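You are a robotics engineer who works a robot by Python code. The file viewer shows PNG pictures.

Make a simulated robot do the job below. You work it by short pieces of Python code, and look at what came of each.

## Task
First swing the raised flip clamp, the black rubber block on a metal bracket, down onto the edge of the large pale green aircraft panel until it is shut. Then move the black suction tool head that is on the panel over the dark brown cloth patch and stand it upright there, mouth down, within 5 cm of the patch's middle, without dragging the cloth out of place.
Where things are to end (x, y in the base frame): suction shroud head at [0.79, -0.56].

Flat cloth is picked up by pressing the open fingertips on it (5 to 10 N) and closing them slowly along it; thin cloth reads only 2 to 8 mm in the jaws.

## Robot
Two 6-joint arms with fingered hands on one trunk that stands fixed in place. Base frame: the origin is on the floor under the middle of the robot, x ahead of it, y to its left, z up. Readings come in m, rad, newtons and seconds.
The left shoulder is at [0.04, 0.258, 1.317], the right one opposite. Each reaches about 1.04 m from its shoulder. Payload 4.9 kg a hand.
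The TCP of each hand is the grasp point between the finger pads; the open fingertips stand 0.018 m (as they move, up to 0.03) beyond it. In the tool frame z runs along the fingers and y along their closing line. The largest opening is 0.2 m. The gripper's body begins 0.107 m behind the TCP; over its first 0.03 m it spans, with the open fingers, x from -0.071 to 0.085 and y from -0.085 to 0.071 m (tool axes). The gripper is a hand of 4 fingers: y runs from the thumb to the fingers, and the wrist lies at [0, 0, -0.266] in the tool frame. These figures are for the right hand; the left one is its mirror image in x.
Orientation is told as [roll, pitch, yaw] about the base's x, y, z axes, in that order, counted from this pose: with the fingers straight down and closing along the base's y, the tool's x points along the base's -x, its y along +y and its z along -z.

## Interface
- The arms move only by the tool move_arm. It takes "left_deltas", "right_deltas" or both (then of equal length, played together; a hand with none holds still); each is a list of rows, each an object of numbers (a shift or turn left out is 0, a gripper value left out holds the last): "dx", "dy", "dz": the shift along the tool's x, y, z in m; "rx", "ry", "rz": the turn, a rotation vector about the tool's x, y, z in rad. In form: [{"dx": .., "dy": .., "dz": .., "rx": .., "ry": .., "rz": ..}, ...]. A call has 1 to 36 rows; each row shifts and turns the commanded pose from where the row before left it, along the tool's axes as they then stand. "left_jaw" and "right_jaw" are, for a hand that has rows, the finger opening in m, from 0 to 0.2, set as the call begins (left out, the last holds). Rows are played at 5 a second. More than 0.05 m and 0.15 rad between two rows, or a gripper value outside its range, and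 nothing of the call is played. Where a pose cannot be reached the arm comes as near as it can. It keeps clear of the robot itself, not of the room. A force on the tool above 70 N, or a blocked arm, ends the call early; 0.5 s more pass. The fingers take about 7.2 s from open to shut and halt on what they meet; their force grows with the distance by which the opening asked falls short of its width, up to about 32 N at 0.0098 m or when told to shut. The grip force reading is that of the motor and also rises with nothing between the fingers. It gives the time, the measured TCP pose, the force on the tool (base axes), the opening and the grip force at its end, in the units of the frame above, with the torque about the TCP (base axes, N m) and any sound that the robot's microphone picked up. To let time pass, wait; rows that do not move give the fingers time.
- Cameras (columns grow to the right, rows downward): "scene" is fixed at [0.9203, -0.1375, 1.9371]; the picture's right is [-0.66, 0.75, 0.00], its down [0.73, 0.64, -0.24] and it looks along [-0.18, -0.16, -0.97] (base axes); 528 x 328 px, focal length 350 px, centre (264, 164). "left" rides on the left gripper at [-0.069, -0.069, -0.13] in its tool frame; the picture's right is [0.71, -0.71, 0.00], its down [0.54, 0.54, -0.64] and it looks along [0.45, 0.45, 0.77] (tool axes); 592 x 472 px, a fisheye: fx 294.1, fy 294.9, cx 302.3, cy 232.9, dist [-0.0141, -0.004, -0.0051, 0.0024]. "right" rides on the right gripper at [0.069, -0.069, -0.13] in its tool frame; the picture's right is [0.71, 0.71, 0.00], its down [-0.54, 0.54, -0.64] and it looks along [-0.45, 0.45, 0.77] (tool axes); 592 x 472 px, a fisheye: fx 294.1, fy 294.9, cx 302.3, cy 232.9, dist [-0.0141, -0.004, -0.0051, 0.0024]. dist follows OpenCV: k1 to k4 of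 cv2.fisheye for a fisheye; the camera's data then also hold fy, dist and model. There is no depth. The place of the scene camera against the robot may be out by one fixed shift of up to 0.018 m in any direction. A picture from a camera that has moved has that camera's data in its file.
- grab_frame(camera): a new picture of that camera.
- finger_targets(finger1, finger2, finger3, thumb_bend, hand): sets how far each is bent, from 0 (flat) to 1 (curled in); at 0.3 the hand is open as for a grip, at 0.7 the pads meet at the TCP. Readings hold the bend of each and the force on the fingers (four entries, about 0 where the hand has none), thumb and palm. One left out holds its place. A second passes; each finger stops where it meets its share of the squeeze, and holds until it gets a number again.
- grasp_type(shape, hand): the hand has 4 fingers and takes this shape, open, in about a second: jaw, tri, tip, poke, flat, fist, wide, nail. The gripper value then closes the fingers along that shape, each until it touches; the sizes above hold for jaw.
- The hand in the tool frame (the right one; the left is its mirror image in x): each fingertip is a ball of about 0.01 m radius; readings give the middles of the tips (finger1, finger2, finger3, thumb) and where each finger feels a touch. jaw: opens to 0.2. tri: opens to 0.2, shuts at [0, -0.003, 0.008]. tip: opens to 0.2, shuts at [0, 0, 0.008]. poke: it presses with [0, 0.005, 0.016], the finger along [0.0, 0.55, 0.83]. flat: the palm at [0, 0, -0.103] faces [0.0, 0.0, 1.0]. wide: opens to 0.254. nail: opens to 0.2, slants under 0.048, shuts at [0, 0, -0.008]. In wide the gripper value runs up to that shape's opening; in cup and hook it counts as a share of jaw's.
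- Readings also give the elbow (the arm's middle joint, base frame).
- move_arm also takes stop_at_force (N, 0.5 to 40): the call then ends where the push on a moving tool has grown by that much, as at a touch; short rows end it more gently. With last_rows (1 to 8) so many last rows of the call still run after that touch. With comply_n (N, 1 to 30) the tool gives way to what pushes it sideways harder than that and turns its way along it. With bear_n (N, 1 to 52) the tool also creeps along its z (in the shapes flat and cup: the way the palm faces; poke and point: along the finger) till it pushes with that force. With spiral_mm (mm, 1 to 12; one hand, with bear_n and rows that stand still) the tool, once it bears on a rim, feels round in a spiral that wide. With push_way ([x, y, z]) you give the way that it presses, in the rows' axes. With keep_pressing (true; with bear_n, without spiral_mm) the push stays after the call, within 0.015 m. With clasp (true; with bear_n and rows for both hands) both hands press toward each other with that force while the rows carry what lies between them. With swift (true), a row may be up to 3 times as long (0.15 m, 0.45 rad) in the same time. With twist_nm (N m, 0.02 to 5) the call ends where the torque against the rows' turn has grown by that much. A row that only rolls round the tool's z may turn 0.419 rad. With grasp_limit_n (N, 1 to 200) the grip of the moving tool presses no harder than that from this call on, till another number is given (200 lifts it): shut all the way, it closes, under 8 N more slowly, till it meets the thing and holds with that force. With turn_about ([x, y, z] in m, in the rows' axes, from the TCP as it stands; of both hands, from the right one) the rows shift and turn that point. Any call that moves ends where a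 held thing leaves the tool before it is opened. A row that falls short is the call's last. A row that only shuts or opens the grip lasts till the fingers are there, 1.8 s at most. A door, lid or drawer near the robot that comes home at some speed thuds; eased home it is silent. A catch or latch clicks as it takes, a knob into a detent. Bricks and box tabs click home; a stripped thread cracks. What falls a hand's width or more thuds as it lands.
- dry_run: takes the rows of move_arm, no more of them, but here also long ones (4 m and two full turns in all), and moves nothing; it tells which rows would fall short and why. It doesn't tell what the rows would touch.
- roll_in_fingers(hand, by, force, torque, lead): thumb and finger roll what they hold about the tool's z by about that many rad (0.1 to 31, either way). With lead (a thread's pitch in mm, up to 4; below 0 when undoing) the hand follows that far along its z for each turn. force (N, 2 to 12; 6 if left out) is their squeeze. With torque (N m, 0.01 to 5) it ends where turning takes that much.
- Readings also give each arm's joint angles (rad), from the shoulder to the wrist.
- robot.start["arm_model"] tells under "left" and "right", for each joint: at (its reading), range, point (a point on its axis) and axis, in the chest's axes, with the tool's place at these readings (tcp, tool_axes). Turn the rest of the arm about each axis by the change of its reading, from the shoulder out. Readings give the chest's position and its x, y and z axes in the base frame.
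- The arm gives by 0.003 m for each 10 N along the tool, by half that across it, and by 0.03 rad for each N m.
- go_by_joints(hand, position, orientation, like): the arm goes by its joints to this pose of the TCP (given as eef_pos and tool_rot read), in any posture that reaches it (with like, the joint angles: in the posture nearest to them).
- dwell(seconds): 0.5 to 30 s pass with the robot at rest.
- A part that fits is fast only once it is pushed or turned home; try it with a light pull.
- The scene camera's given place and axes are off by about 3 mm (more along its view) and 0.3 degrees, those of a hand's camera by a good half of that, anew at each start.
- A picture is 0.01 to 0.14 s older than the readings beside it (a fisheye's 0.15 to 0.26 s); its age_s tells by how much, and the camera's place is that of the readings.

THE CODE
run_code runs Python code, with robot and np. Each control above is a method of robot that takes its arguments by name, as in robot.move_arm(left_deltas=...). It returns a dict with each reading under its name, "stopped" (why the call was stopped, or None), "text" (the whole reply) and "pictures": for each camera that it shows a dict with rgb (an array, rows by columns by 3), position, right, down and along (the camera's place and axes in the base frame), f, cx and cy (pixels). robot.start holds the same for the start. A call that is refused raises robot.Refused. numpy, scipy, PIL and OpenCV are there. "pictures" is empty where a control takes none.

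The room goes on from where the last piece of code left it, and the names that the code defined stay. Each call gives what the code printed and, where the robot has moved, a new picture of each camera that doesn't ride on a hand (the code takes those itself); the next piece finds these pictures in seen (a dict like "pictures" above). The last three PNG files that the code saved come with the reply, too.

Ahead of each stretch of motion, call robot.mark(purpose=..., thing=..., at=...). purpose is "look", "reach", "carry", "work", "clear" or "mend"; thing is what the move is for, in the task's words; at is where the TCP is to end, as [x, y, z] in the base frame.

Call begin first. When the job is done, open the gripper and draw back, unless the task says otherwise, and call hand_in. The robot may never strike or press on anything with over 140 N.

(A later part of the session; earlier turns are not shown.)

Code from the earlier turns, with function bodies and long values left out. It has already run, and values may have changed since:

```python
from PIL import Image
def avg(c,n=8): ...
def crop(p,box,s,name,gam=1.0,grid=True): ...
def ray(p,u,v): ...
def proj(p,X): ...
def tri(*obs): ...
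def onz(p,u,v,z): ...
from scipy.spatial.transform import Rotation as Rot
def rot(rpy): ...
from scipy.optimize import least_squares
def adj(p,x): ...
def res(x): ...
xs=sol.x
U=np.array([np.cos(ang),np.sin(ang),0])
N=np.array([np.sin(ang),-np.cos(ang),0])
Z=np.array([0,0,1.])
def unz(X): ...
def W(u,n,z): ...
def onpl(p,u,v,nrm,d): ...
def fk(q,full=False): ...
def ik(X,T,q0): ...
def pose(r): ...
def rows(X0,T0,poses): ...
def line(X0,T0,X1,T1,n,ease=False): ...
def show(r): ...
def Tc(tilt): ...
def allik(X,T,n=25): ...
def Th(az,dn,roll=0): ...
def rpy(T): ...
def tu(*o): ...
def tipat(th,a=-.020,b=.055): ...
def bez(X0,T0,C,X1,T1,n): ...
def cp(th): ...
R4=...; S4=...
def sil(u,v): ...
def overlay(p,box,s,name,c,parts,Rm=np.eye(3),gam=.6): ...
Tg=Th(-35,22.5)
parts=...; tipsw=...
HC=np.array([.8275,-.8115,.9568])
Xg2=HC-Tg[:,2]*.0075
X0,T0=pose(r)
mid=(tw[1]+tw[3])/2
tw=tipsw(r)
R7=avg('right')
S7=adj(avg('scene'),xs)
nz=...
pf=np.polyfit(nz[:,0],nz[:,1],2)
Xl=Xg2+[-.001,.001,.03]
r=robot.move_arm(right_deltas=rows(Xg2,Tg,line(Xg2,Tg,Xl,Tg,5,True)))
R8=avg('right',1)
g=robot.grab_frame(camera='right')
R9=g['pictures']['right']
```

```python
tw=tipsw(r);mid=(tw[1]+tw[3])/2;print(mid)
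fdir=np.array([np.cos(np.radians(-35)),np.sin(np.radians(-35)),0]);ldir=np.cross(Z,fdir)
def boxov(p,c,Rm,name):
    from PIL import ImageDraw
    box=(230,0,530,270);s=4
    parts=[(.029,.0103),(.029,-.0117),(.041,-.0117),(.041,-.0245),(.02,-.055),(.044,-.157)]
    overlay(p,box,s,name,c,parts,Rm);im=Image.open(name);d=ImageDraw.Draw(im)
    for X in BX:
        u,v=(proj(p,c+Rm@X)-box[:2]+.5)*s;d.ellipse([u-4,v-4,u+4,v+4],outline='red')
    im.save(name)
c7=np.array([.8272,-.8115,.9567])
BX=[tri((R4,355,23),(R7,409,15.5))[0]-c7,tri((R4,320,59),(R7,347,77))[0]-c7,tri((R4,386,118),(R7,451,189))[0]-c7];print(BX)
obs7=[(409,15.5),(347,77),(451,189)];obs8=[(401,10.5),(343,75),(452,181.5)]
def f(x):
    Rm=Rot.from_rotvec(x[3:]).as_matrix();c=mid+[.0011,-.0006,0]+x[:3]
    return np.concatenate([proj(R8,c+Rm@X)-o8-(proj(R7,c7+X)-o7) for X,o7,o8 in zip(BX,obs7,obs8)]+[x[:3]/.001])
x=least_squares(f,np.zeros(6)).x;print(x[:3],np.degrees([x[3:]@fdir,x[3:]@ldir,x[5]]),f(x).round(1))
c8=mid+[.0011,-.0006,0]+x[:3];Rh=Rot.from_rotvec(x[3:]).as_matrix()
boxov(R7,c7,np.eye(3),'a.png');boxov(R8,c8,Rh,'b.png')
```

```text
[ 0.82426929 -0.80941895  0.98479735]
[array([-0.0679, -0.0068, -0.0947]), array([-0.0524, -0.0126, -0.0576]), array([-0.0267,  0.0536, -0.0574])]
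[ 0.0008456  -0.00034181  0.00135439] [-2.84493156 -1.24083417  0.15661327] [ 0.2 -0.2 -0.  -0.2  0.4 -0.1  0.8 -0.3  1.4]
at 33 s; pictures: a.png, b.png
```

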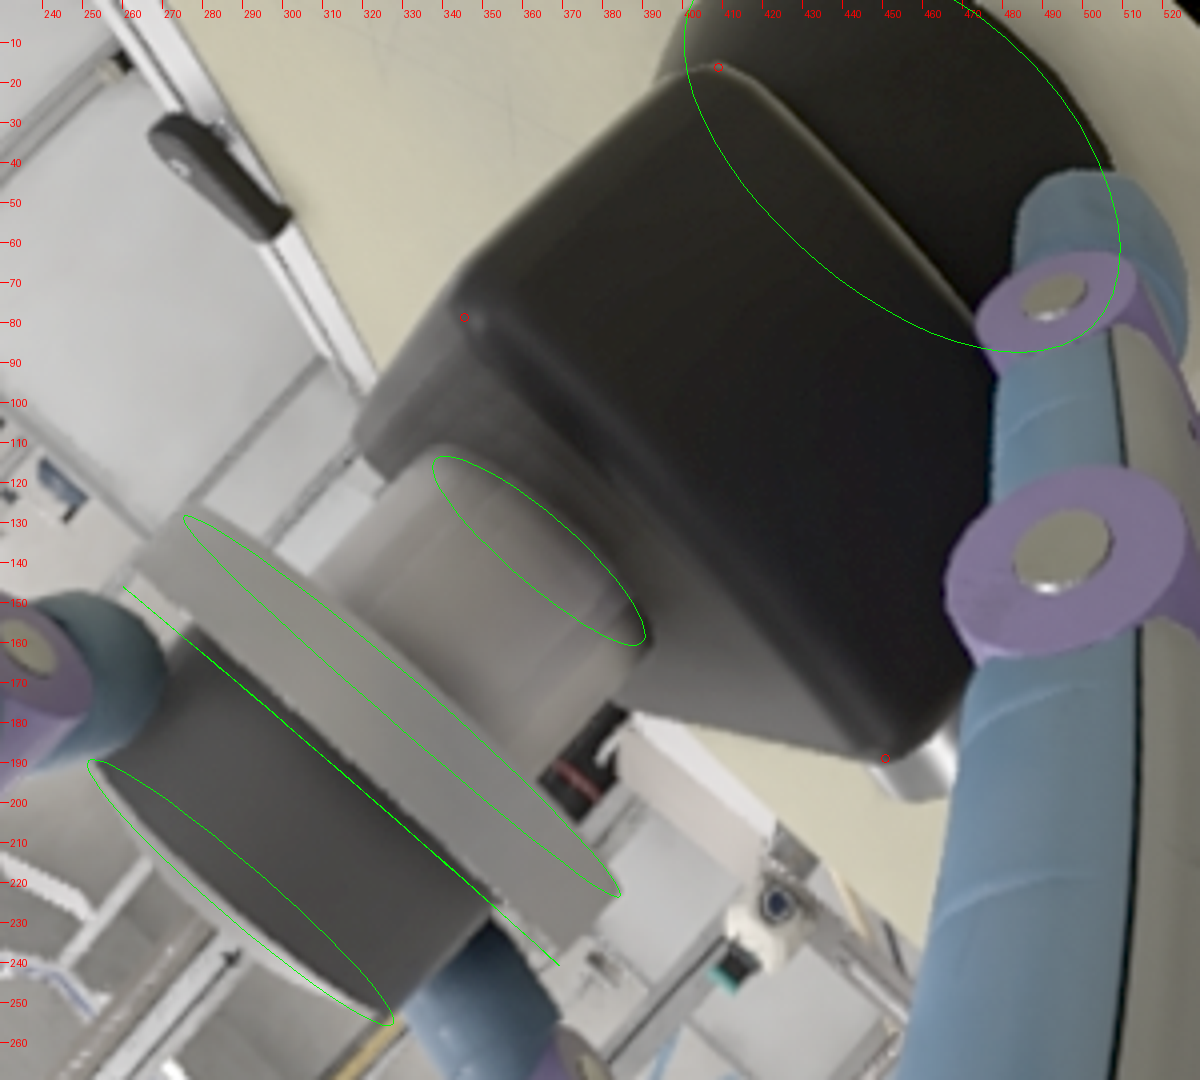

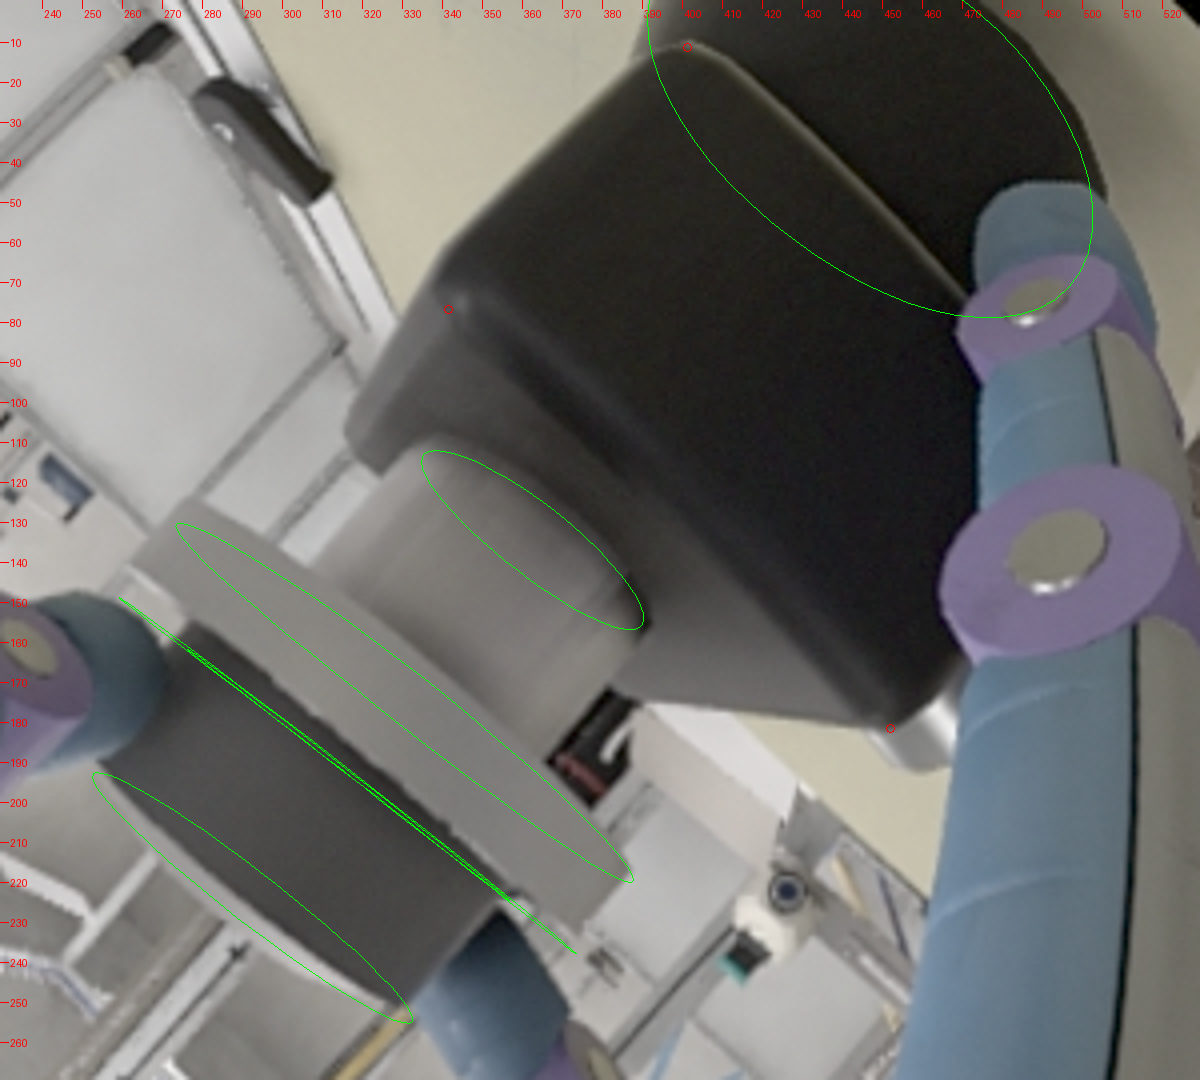

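```python
a0=N*np.sin(np.radians(.8))+Z*np.cos(np.radians(.8));ah=Rh@a0;B0=c8-ah*.158
at=-N*np.sin(np.radians(7.4))+Z*np.cos(np.radians(7.4));Bt=np.array([.791,-.561,.7855])
Rz=Rot.from_euler('z',12,degrees=True).as_matrix();v=np.cross(Rz@ah,at);Rt=Rot.from_rotvec(v/np.linalg.norm(v)*np.arcsin(np.linalg.norm(v))).as_matrix()@Rz
X0,T0=pose(r);Tt=Rt@T0;Xt=Bt+Rt@(X0-B0);print(B0,Xt,Tt.round(2))
Xa=Xt+at*.014
pa=bez(X0,T0,[X0+[-.01,.06,.012],Xa+[0,-.01,.045]],Xa,Tt,18)
dn=line(Xa,Tt,Xt-at*.010,Tt,12)
d=robot.dry_run(right_deltas=rows(X0,T0,pa+dn));print(d['text'])
if 'every row' in d['text']:
    robot.mark(purpose='carry',thing='suction tool head',at=Xt.round(3).tolist())
    r=robot.move_arm(right_deltas=rows(X0,T0,pa));show(r)
    if r['stopped'] is None and r['right_ft_force'][2]<-5:
        r=robot.move_arm(right_deltas=rows(Xa,Tt,dn),stop_at_force=8);show(r)
    R10=avg('right',3);crop(R10,(0,0,592,472),2,'a.png',0.7,False)
    S10=adj(avg('scene',3),xs);crop(S10,(110,50,290,220),6,'c.png',0.7)
```

```text
[ 0.82403899 -0.8165994   0.82828995] [ 0.77846663 -0.5381698   0.94462042] [[-0.32  0.39  0.86]
 [ 0.07  0.92 -0.39]
 [-0.94 -0.07 -0.32]]
every row is in reach
right fingertips at the last pose, as now bent (base frame): [[0.736, -0.531, 0.813], [0.799, -0.511, 0.93], [0.821, -0.552, 1.044], [0.77, -0.576, 0.936]]
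stopped None
time: 36.8
right_eef_pos: [0.7772, -0.5386, 0.9599]
right_tool_rot: [-0.196, -1.238, -0.216]
right_ft_force: [0.7, 0.5, -8.6]
right_moment: [0.08, 0.18, -0.02]
right_opening: 0.0557
right_gripper_force: 32.0
right_shape: tip
right_bend: [0.22, 0.6, 0.25, 0.59]
right_finger forces: [1.8, 28.6, 0.1, 0.0, 27.9, 0.1]
right_fingertips: [[0.1225, -0.0005, 0.0029], [-0.0017, 0.0357, 0.0072], [-0.1158, 0.0, 0.0075], [0.0008, -0.036, 0.0069]]
right_touch: [[0.1176, 0.002, 0.0114], [-0.0012, 0.0297, 0.0091], -, [-0.001, -0.0302, 0.0083]]
right_joint angles: [0.239, 0.429, 0.0, 1.529, -0.024, -0.768, -0.763]
right_elbow: [0.1527, -0.4132, 0.9954]
right joints allow a turn about the tool's z of: [3.665, -2.269]
stopped stopped in row 9 (right hand): the force on the tool changed by as much as was asked; the commanded pose now lies on the row's line, as far along as the tool got
time: 39.0
right_eef_pos: [0.7779, -0.5391, 0.9492]
right_tool_rot: [-0.199, -1.234, -0.211]
right_ft_force: [-0.3, 0.5, -3.6]
right_moment: [0.04, 0.27, -0.03]
right_opening: 0.0557
right_gripper_force: 32.2
right_shape: tip
right_bend: [0.23, 0.6, 0.25, 0.59]
right_finger forces: [3.1, 29.0, 0.0, 0.1, 27.2, 0.0]
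right_fingertips: [[0.1196, -0.0012, 0.0039], [-0.0017, 0.0357, 0.0072], [-0.1158, 0.0, 0.0075], [0.0008, -0.036, 0.0069]]
right_touch: [[0.1172, 0.0015, 0.0113], [-0.0008, 0.0302, 0.0082], -, [-0.0011, -0.0302, 0.0078]]
right_joint angles: [0.239, 0.422, 0.0, 1.506, -0.044, -0.745, -0.761]
right_elbow: [0.1513, -0.4114, 0.9946]
right joints allow a turn about the tool's z of: [3.665, -2.269]
stopped in row 9 (right hand): the force on the tool changed by as much as was asked; the commanded pose now lies on the row's line, as far along as the tool got
at 39 s; pictures: scene, a.png, c.png
```

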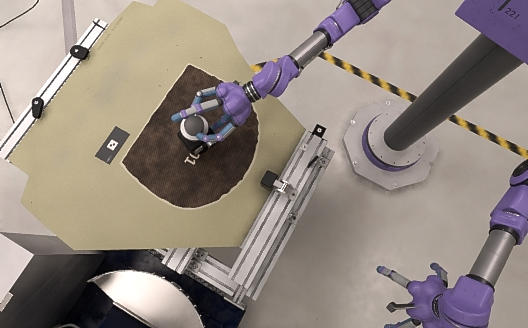

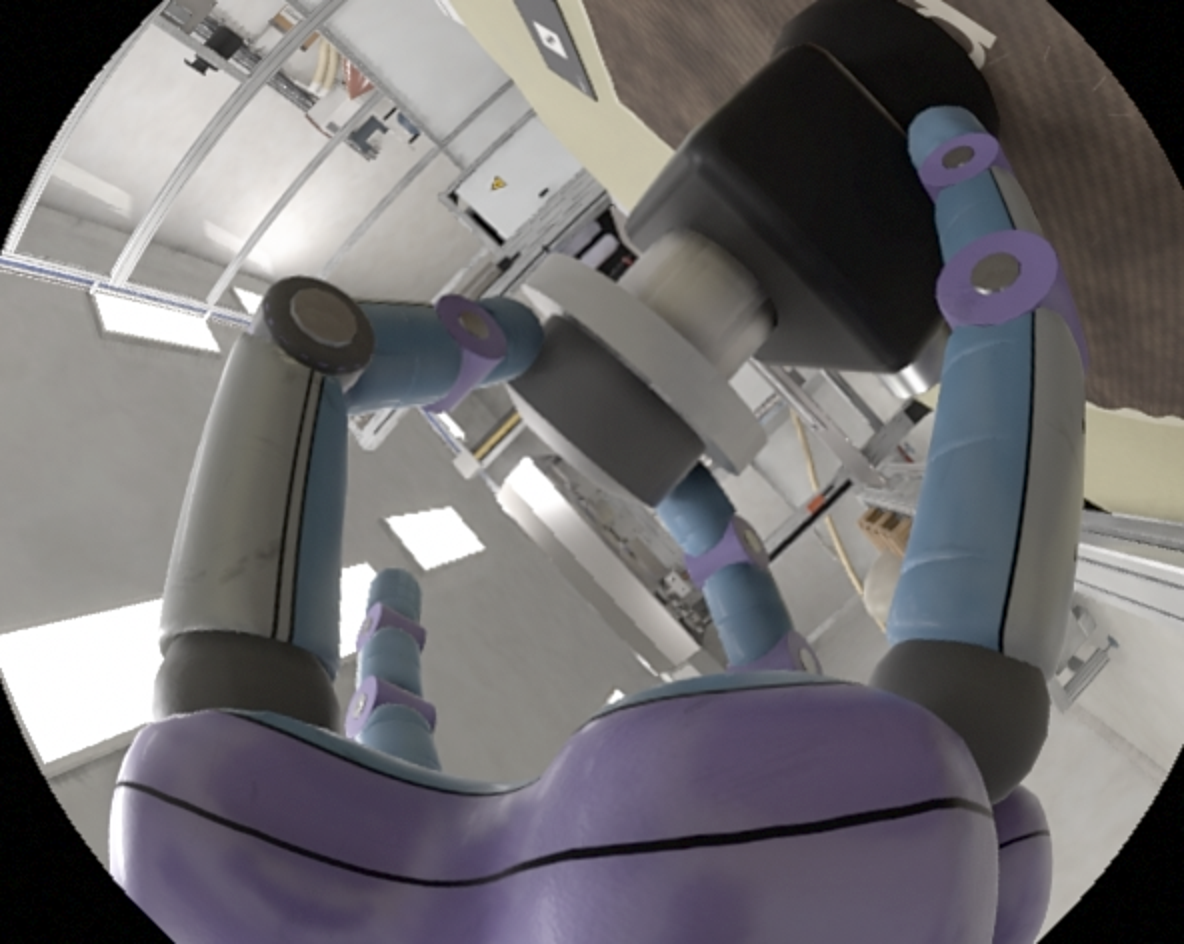

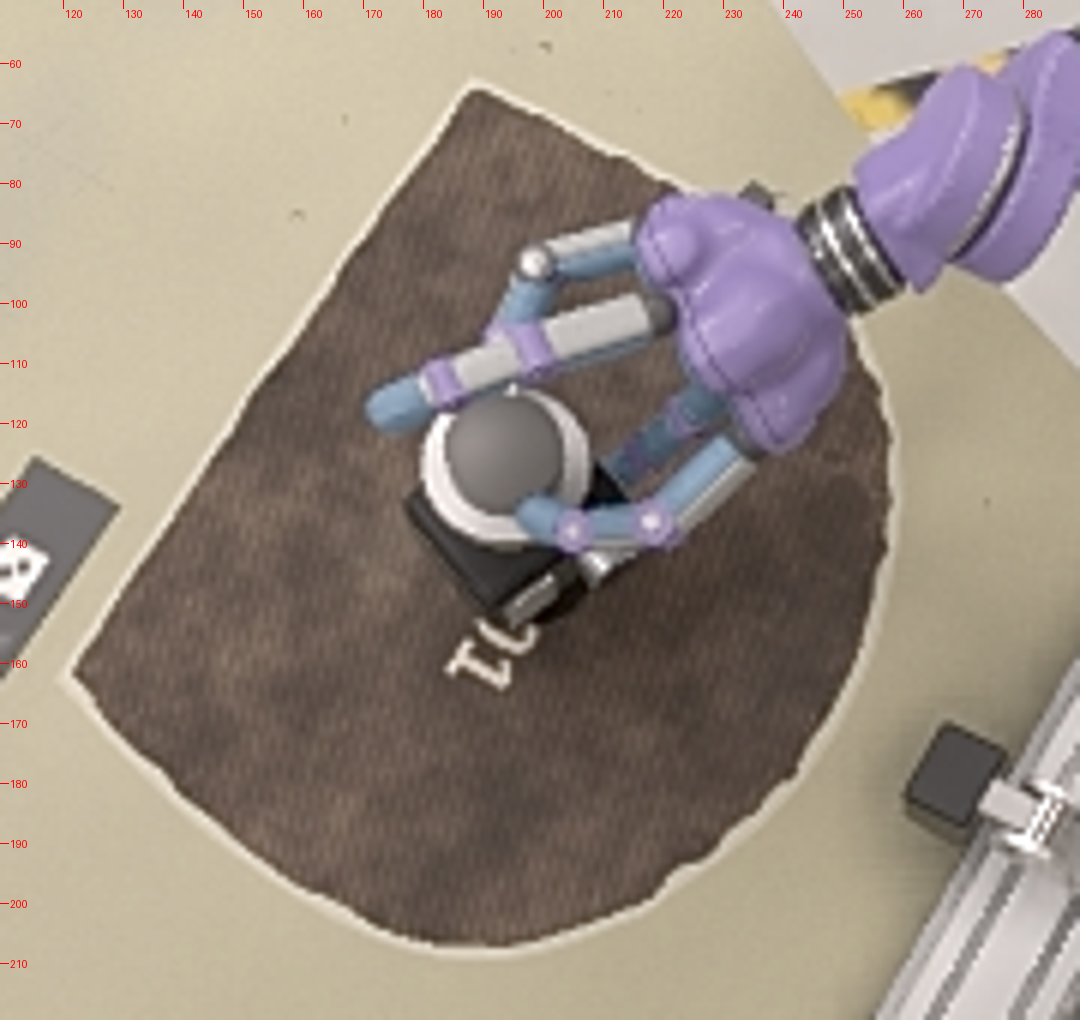

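```python
tw=tipsw(r);mid=(tw[1]+tw[3])/2
obs=[(407,21),(346,80),(449.5,186)]
def f(x):
    Rm=Rot.from_rotvec(x[3:]).as_matrix();c=mid+[.0011,-.0006,0]+x[:3]
    return np.concatenate([proj(R10,c+Rm@X)-o8-(proj(R7,c7+X)-o7) for X,o7,o8 in zip(BX,obs7,obs)]+[x[:3]/.0007])
x=least_squares(f,np.zeros(6)).x;print(x,f(x).round(1))
c10=mid+[.0011,-.0006,0]+x[:3];Rh10=Rot.from_rotvec(x[3:]).as_matrix();a10=Rh10@a0
print(a10,at,np.degrees(np.arccos(a10@at)),'base',c10-a10*.158)
boxov(R10,c10,Rh10,'a.png')
overlay(S10,(165,100,235,170),12,'b.png',c10,[(.029,.0103),(.041,-.0117),(.044,-.157)],Rh10)
```

```text
[ 0.0009535   0.00147709  0.00130429 -0.12137884 -0.06019205  0.16832371] [ 0.4 -2.1  1.1 -0.7 -1.7  0.6  1.4  2.1  1.9]
[-0.06464775  0.10257449  0.99262236] [-0.02831522  0.12564455  0.99167116] 2.4666956068818178 base [ 0.79634114 -0.55732762  0.79182067]
at 39 s; pictures: a.png, b.png
```

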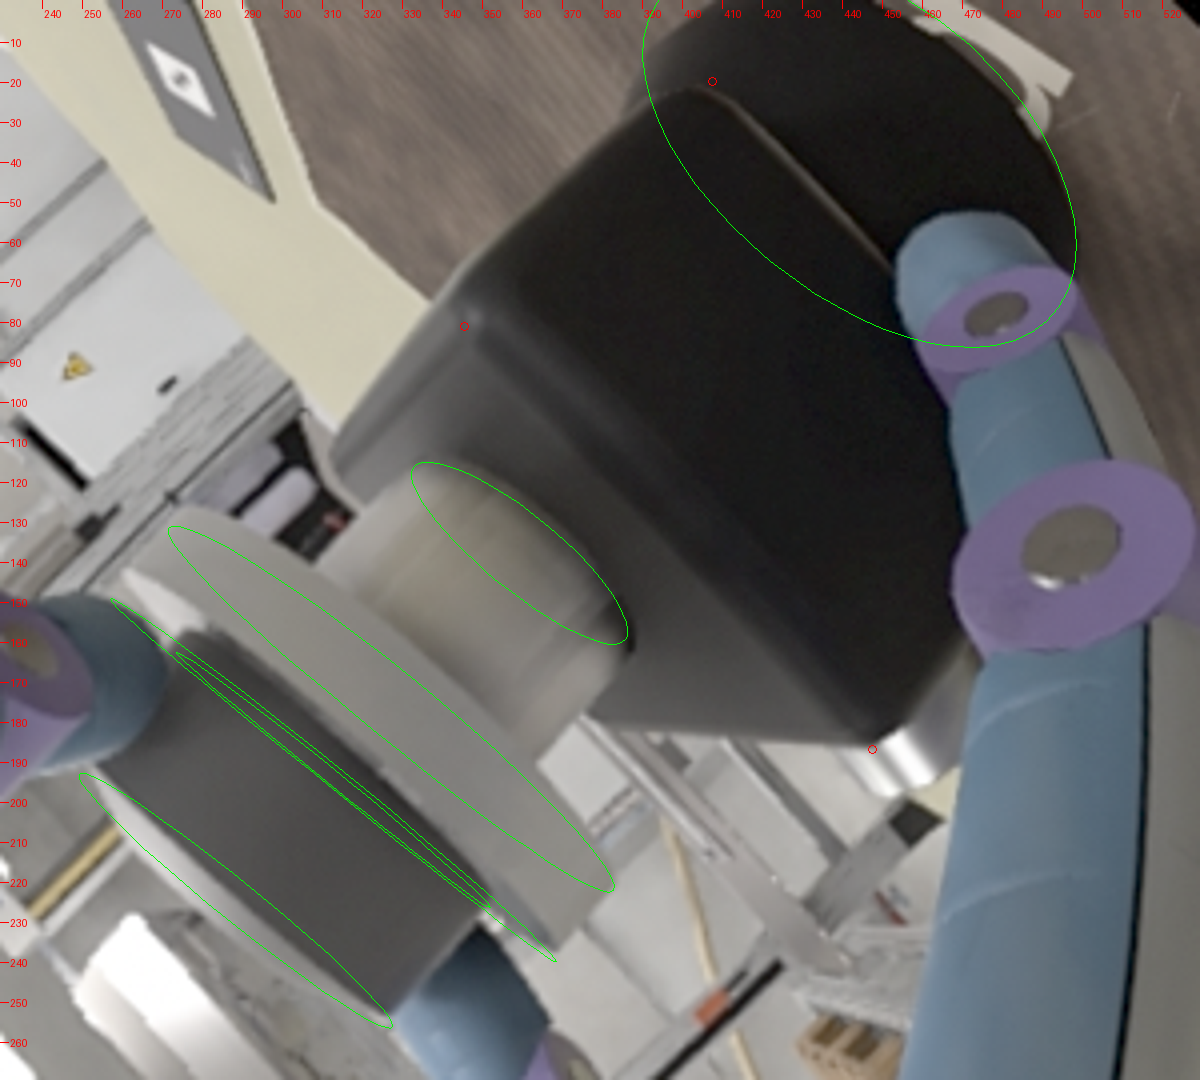

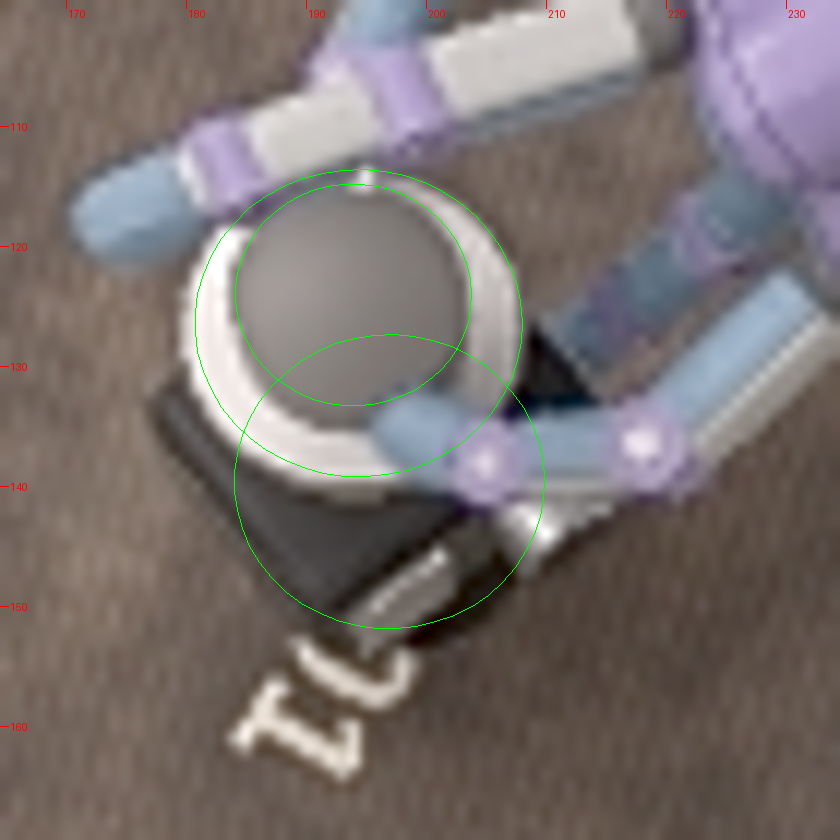

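```python
X0,T0=pose(r);Xs=X0+np.array([.003,0,-.002])
robot.mark(purpose='carry',thing='suction tool head',at=Xs.round(3).tolist())
r=robot.move_arm(right_deltas=rows(X0,T0,line(X0,T0,Xs,T0,2)));print(r['stopped'],r['right_ft_force'],r['right_finger forces'],r['right_eef_pos'])
if r['right_ft_force'][2]>-4:
    robot.mark(purpose='clear',thing='suction tool head',at=Xs.round(3).tolist())
    r=robot.move_arm(right_deltas=[{'dz':0}],right_jaw=.10);show(r)
R11=avg('right',3);crop(R11,(0,0,592,472),2,'a.png',0.7,False)
S11=adj(avg('scene',3),xs);crop(S11,(110,50,290,220),6,'c.png',0.7)
```

```text
None [-2.0, 2.0, -0.2] [4.5, 29.3, 0.0, 0.0, 27.2, 0.0] [0.7803, -0.5381, 0.95]
stopped None
time: 42.1
right_eef_pos: [0.7806, -0.5379, 0.9503]
right_tool_rot: [-0.21, -1.225, -0.203]
right_ft_force: [0.0, 0.4, -1.5]
right_mean force: [0.01, 0.76, -0.93]
right_moment: [0.02, -0.01, 0.0]
right_opening: 0.1007
right_gripper_force: 0.0
right_shape: tip
right_bend: [0.0, 0.5, 0.0, 0.5]
right_finger forces: [0.1, 0.1, 0.0, 0.0, 0.0, 0.1]
right_fingertips: [[0.1457, 0.0006, -0.0119], [-0.0005, 0.0603, 0.008], [-0.1454, 0.0001, -0.013], [0.0008, -0.0592, 0.0084]]
right_joint angles: [0.25, 0.417, 0.0, 1.499, -0.038, -0.759, -0.771]
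right_elbow: [0.1556, -0.4083, 0.9932]
right joints allow a turn about the tool's z of: [3.665, -2.269]
at 42 s; pictures: scene, a.png, c.png
```

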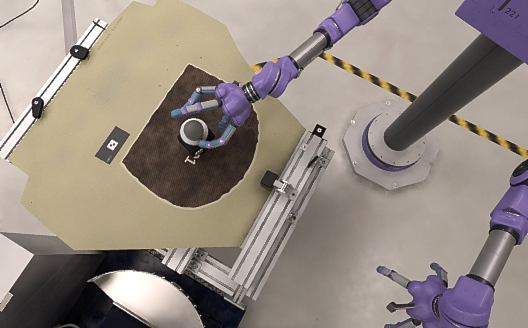

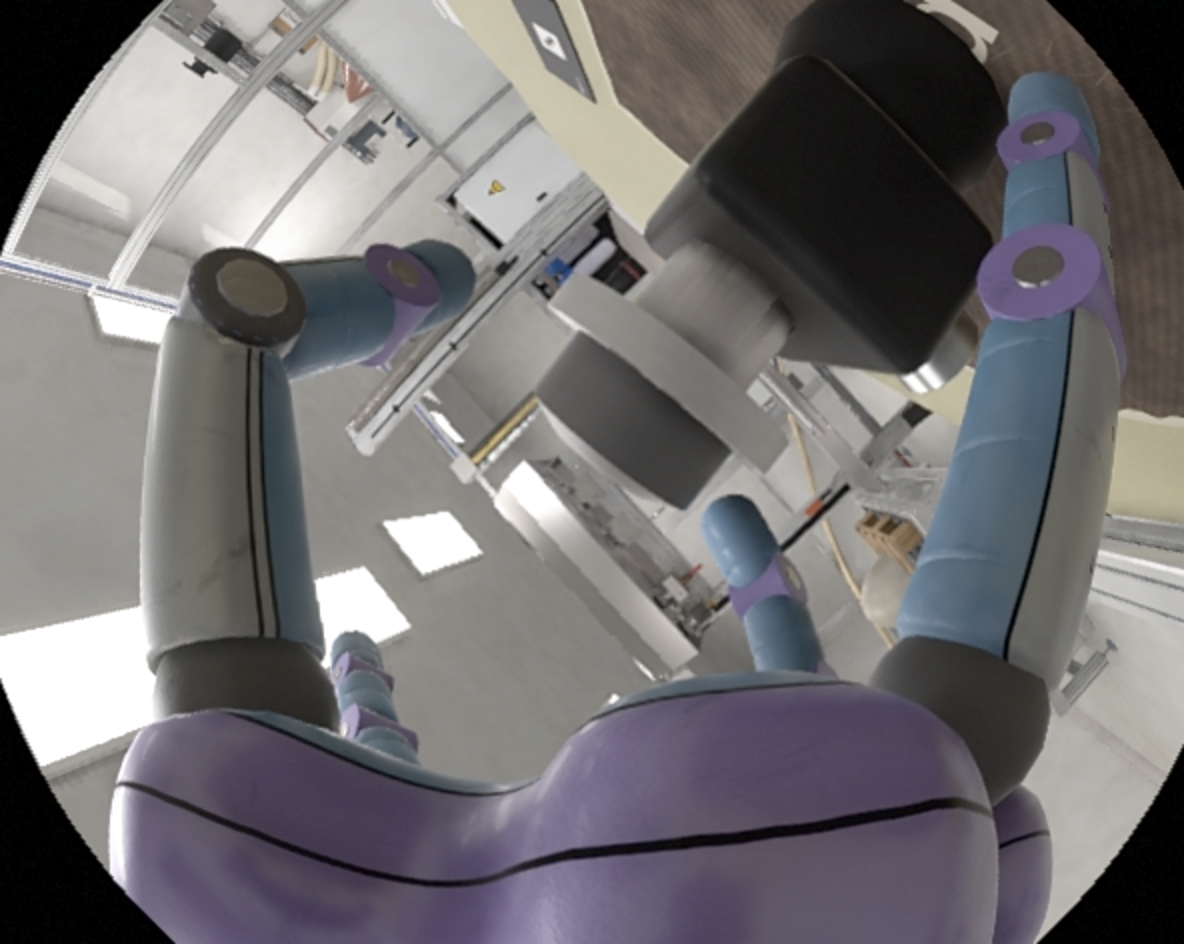

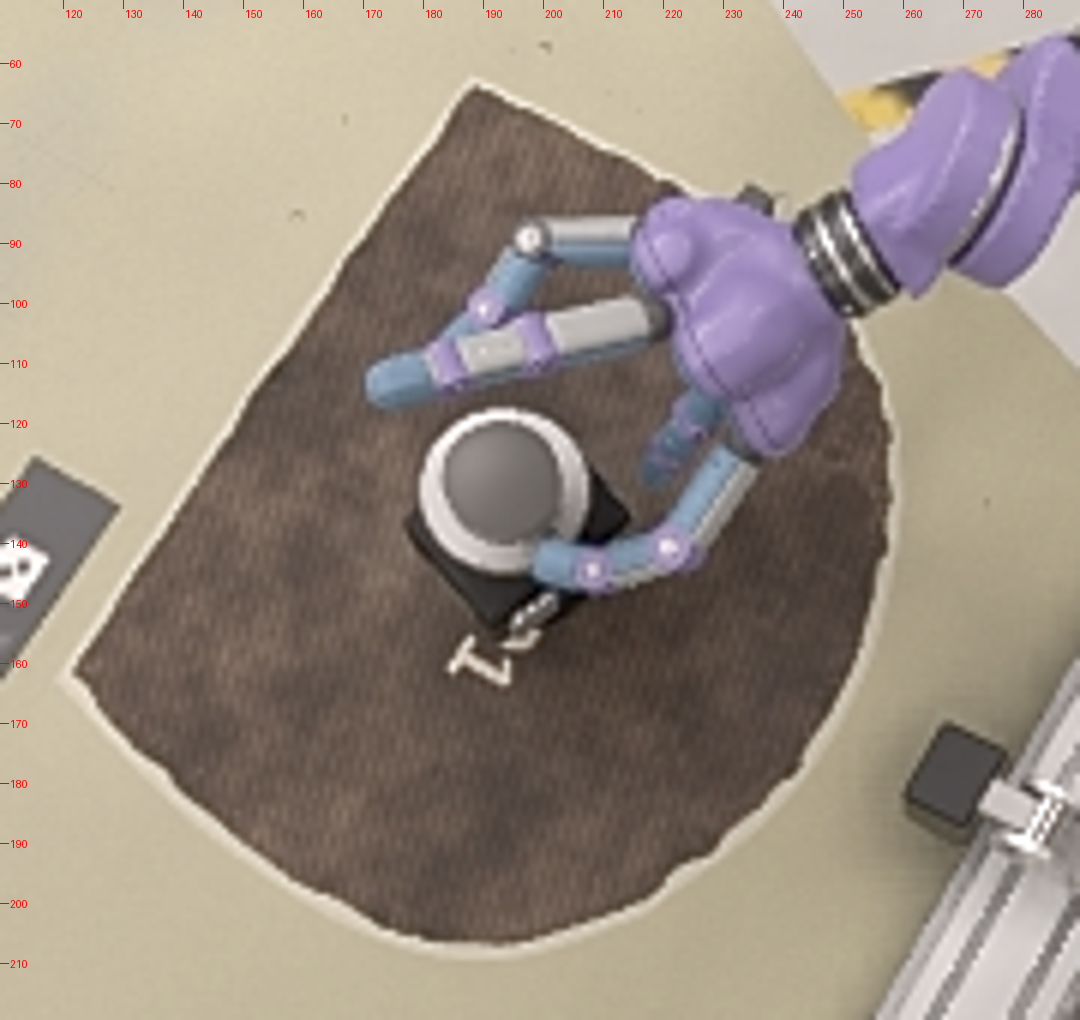

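```python
X0,T0=pose(r);Xb=X0-T0[:,2]*.16+[0,0,.03]
rw=rows(X0,T0,bez(X0,T0,[X0-T0[:,2]*.09],Xb,T0,12));d=robot.dry_run(right_deltas=rw);print(d['text'])
if 'every row' in d['text']:
    robot.mark(purpose='clear',thing='suction tool head',at=Xb.round(3).tolist())
    r=robot.move_arm(right_deltas=rw,right_jaw=.17);show(r)
R12=avg('right',3);S12=adj(avg('scene',4),xs)
crop(R12,(0,0,592,472),2,'a.png',0.7,False)
a=crop(S4,(110,50,310,220),4,'c.png',0.7);b=crop(S12,(110,50,310,220),4,'c.png',0.7)
im=Image.new('RGB',(1600,680));im.paste(a,(0,0));im.paste(b,(800,0));im.save('c.png')
```

```text
every row is in reach
right fingertips at the last pose, as now bent (base frame): [[0.585, -0.462, 0.895], [0.672, -0.425, 1.022], [0.677, -0.482, 1.17], [0.626, -0.534, 1.03]]
stopped None
time: 45.0
right_eef_pos: [0.6414, -0.4761, 1.0276]
right_tool_rot: [-0.206, -1.236, -0.21]
right_ft_force: [0.4, 0.4, -0.1]
right_moment: [-0.01, 0.0, 0.0]
right_opening: 0.1693
right_gripper_force: 0.0
right_shape: tip
right_bend: [0.0, 0.36, 0.0, 0.36]
right_finger forces: [0.1, 0.0, 0.0, 0.1, 0.0, 0.0]
right_fingertips: [[0.1453, 0.0006, -0.0129], [-0.0001, 0.0939, 0.0082], [-0.1457, 0.0007, -0.0139], [-0.0002, -0.0943, 0.0089]]
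right_joint angles: [-0.105, 0.611, 0.0, 2.103, 0.082, -1.147, -0.452]
right_elbow: [0.0398, -0.4719, 1.0094]
right joints allow a turn about the tool's z of: [3.316, -2.443]
at 45 s; pictures: scene, a.png, c.png
```

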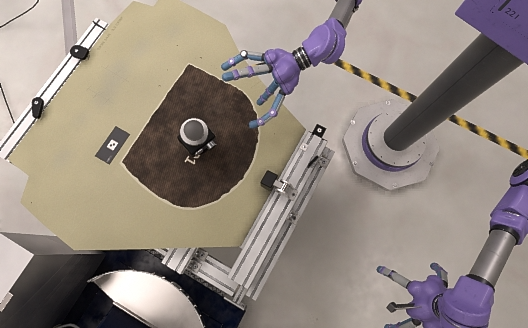

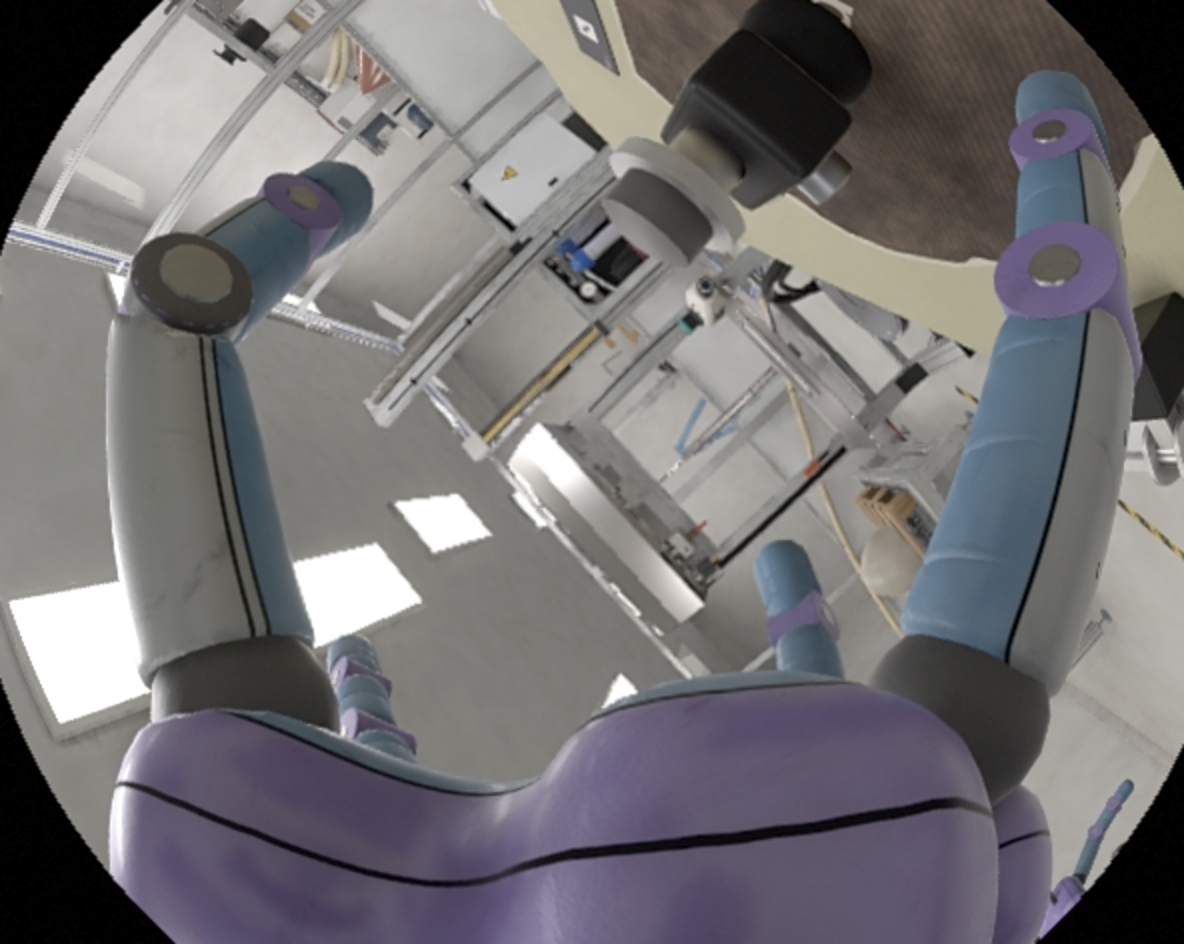

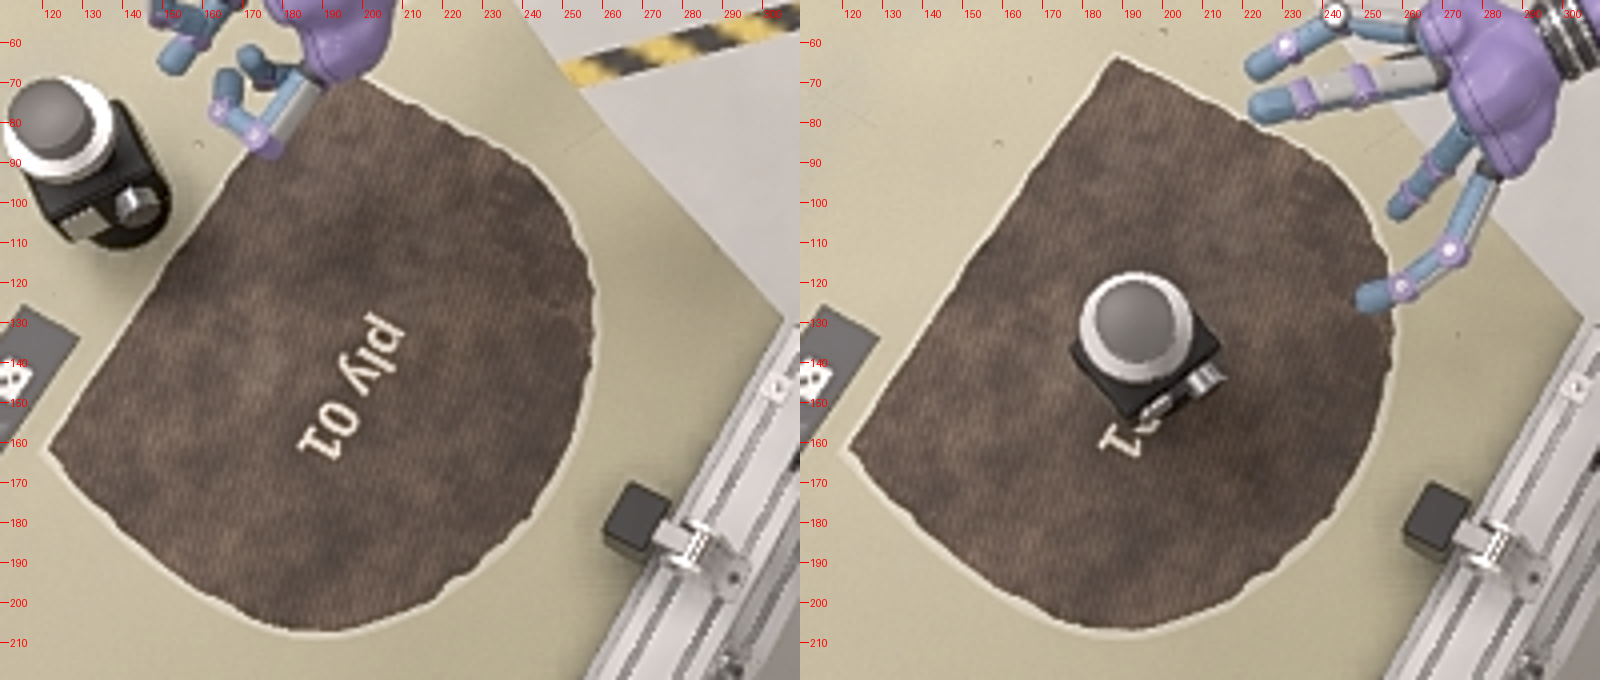

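```python
top,e=tri((S12,193.2,129.5),(R12,322,117));print(top,e)
af=-N*np.sin(np.radians(8.5))+Z*np.cos(np.radians(8.5));base=top-af*.168;print(base,np.linalg.norm(base[:2]-[.79,-.56]))
overlay(R12,(280,0,460,150),6,'a.png',base,parts,Rot.from_rotvec(-U*np.radians(8.5)).as_matrix())
crop(R12,(542,120,592,250),7,'b.png',.6)
```

```text
[ 0.7987 -0.5322  0.9539] [0.0006, 0.0006]
[ 0.80415922 -0.55642446  0.78774533] 0.014603696095776721
at 45 s; pictures: a.png, b.png
```

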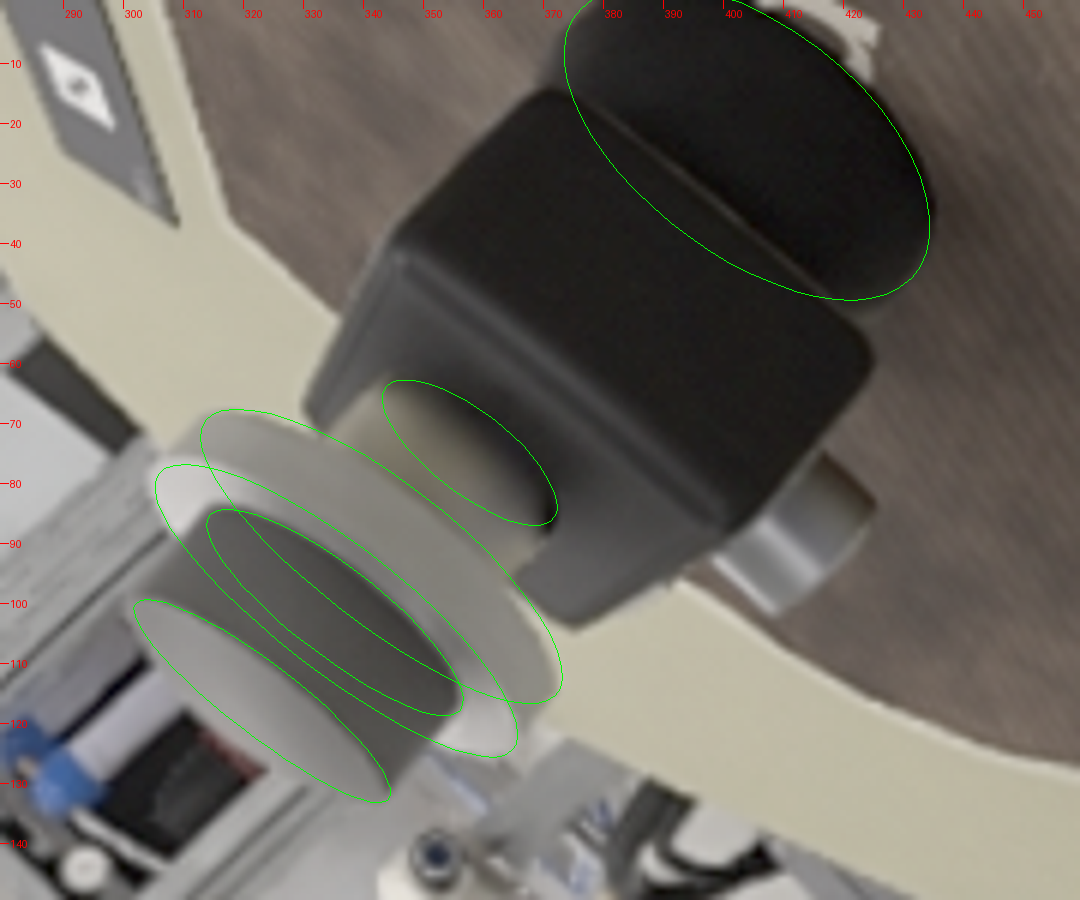

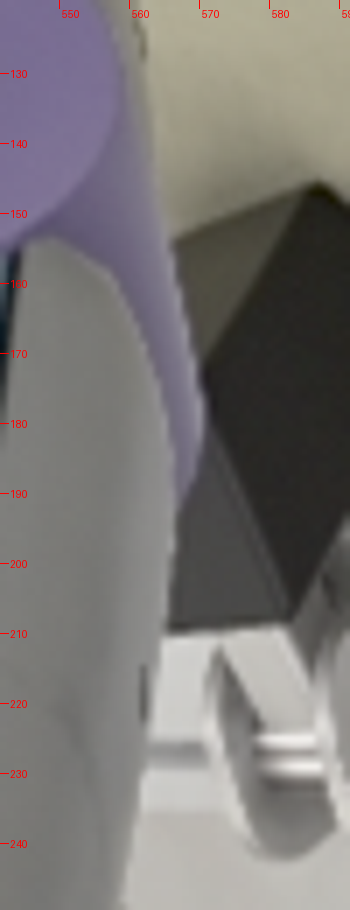

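Request:
hand_in()

```text
Handed in.
```

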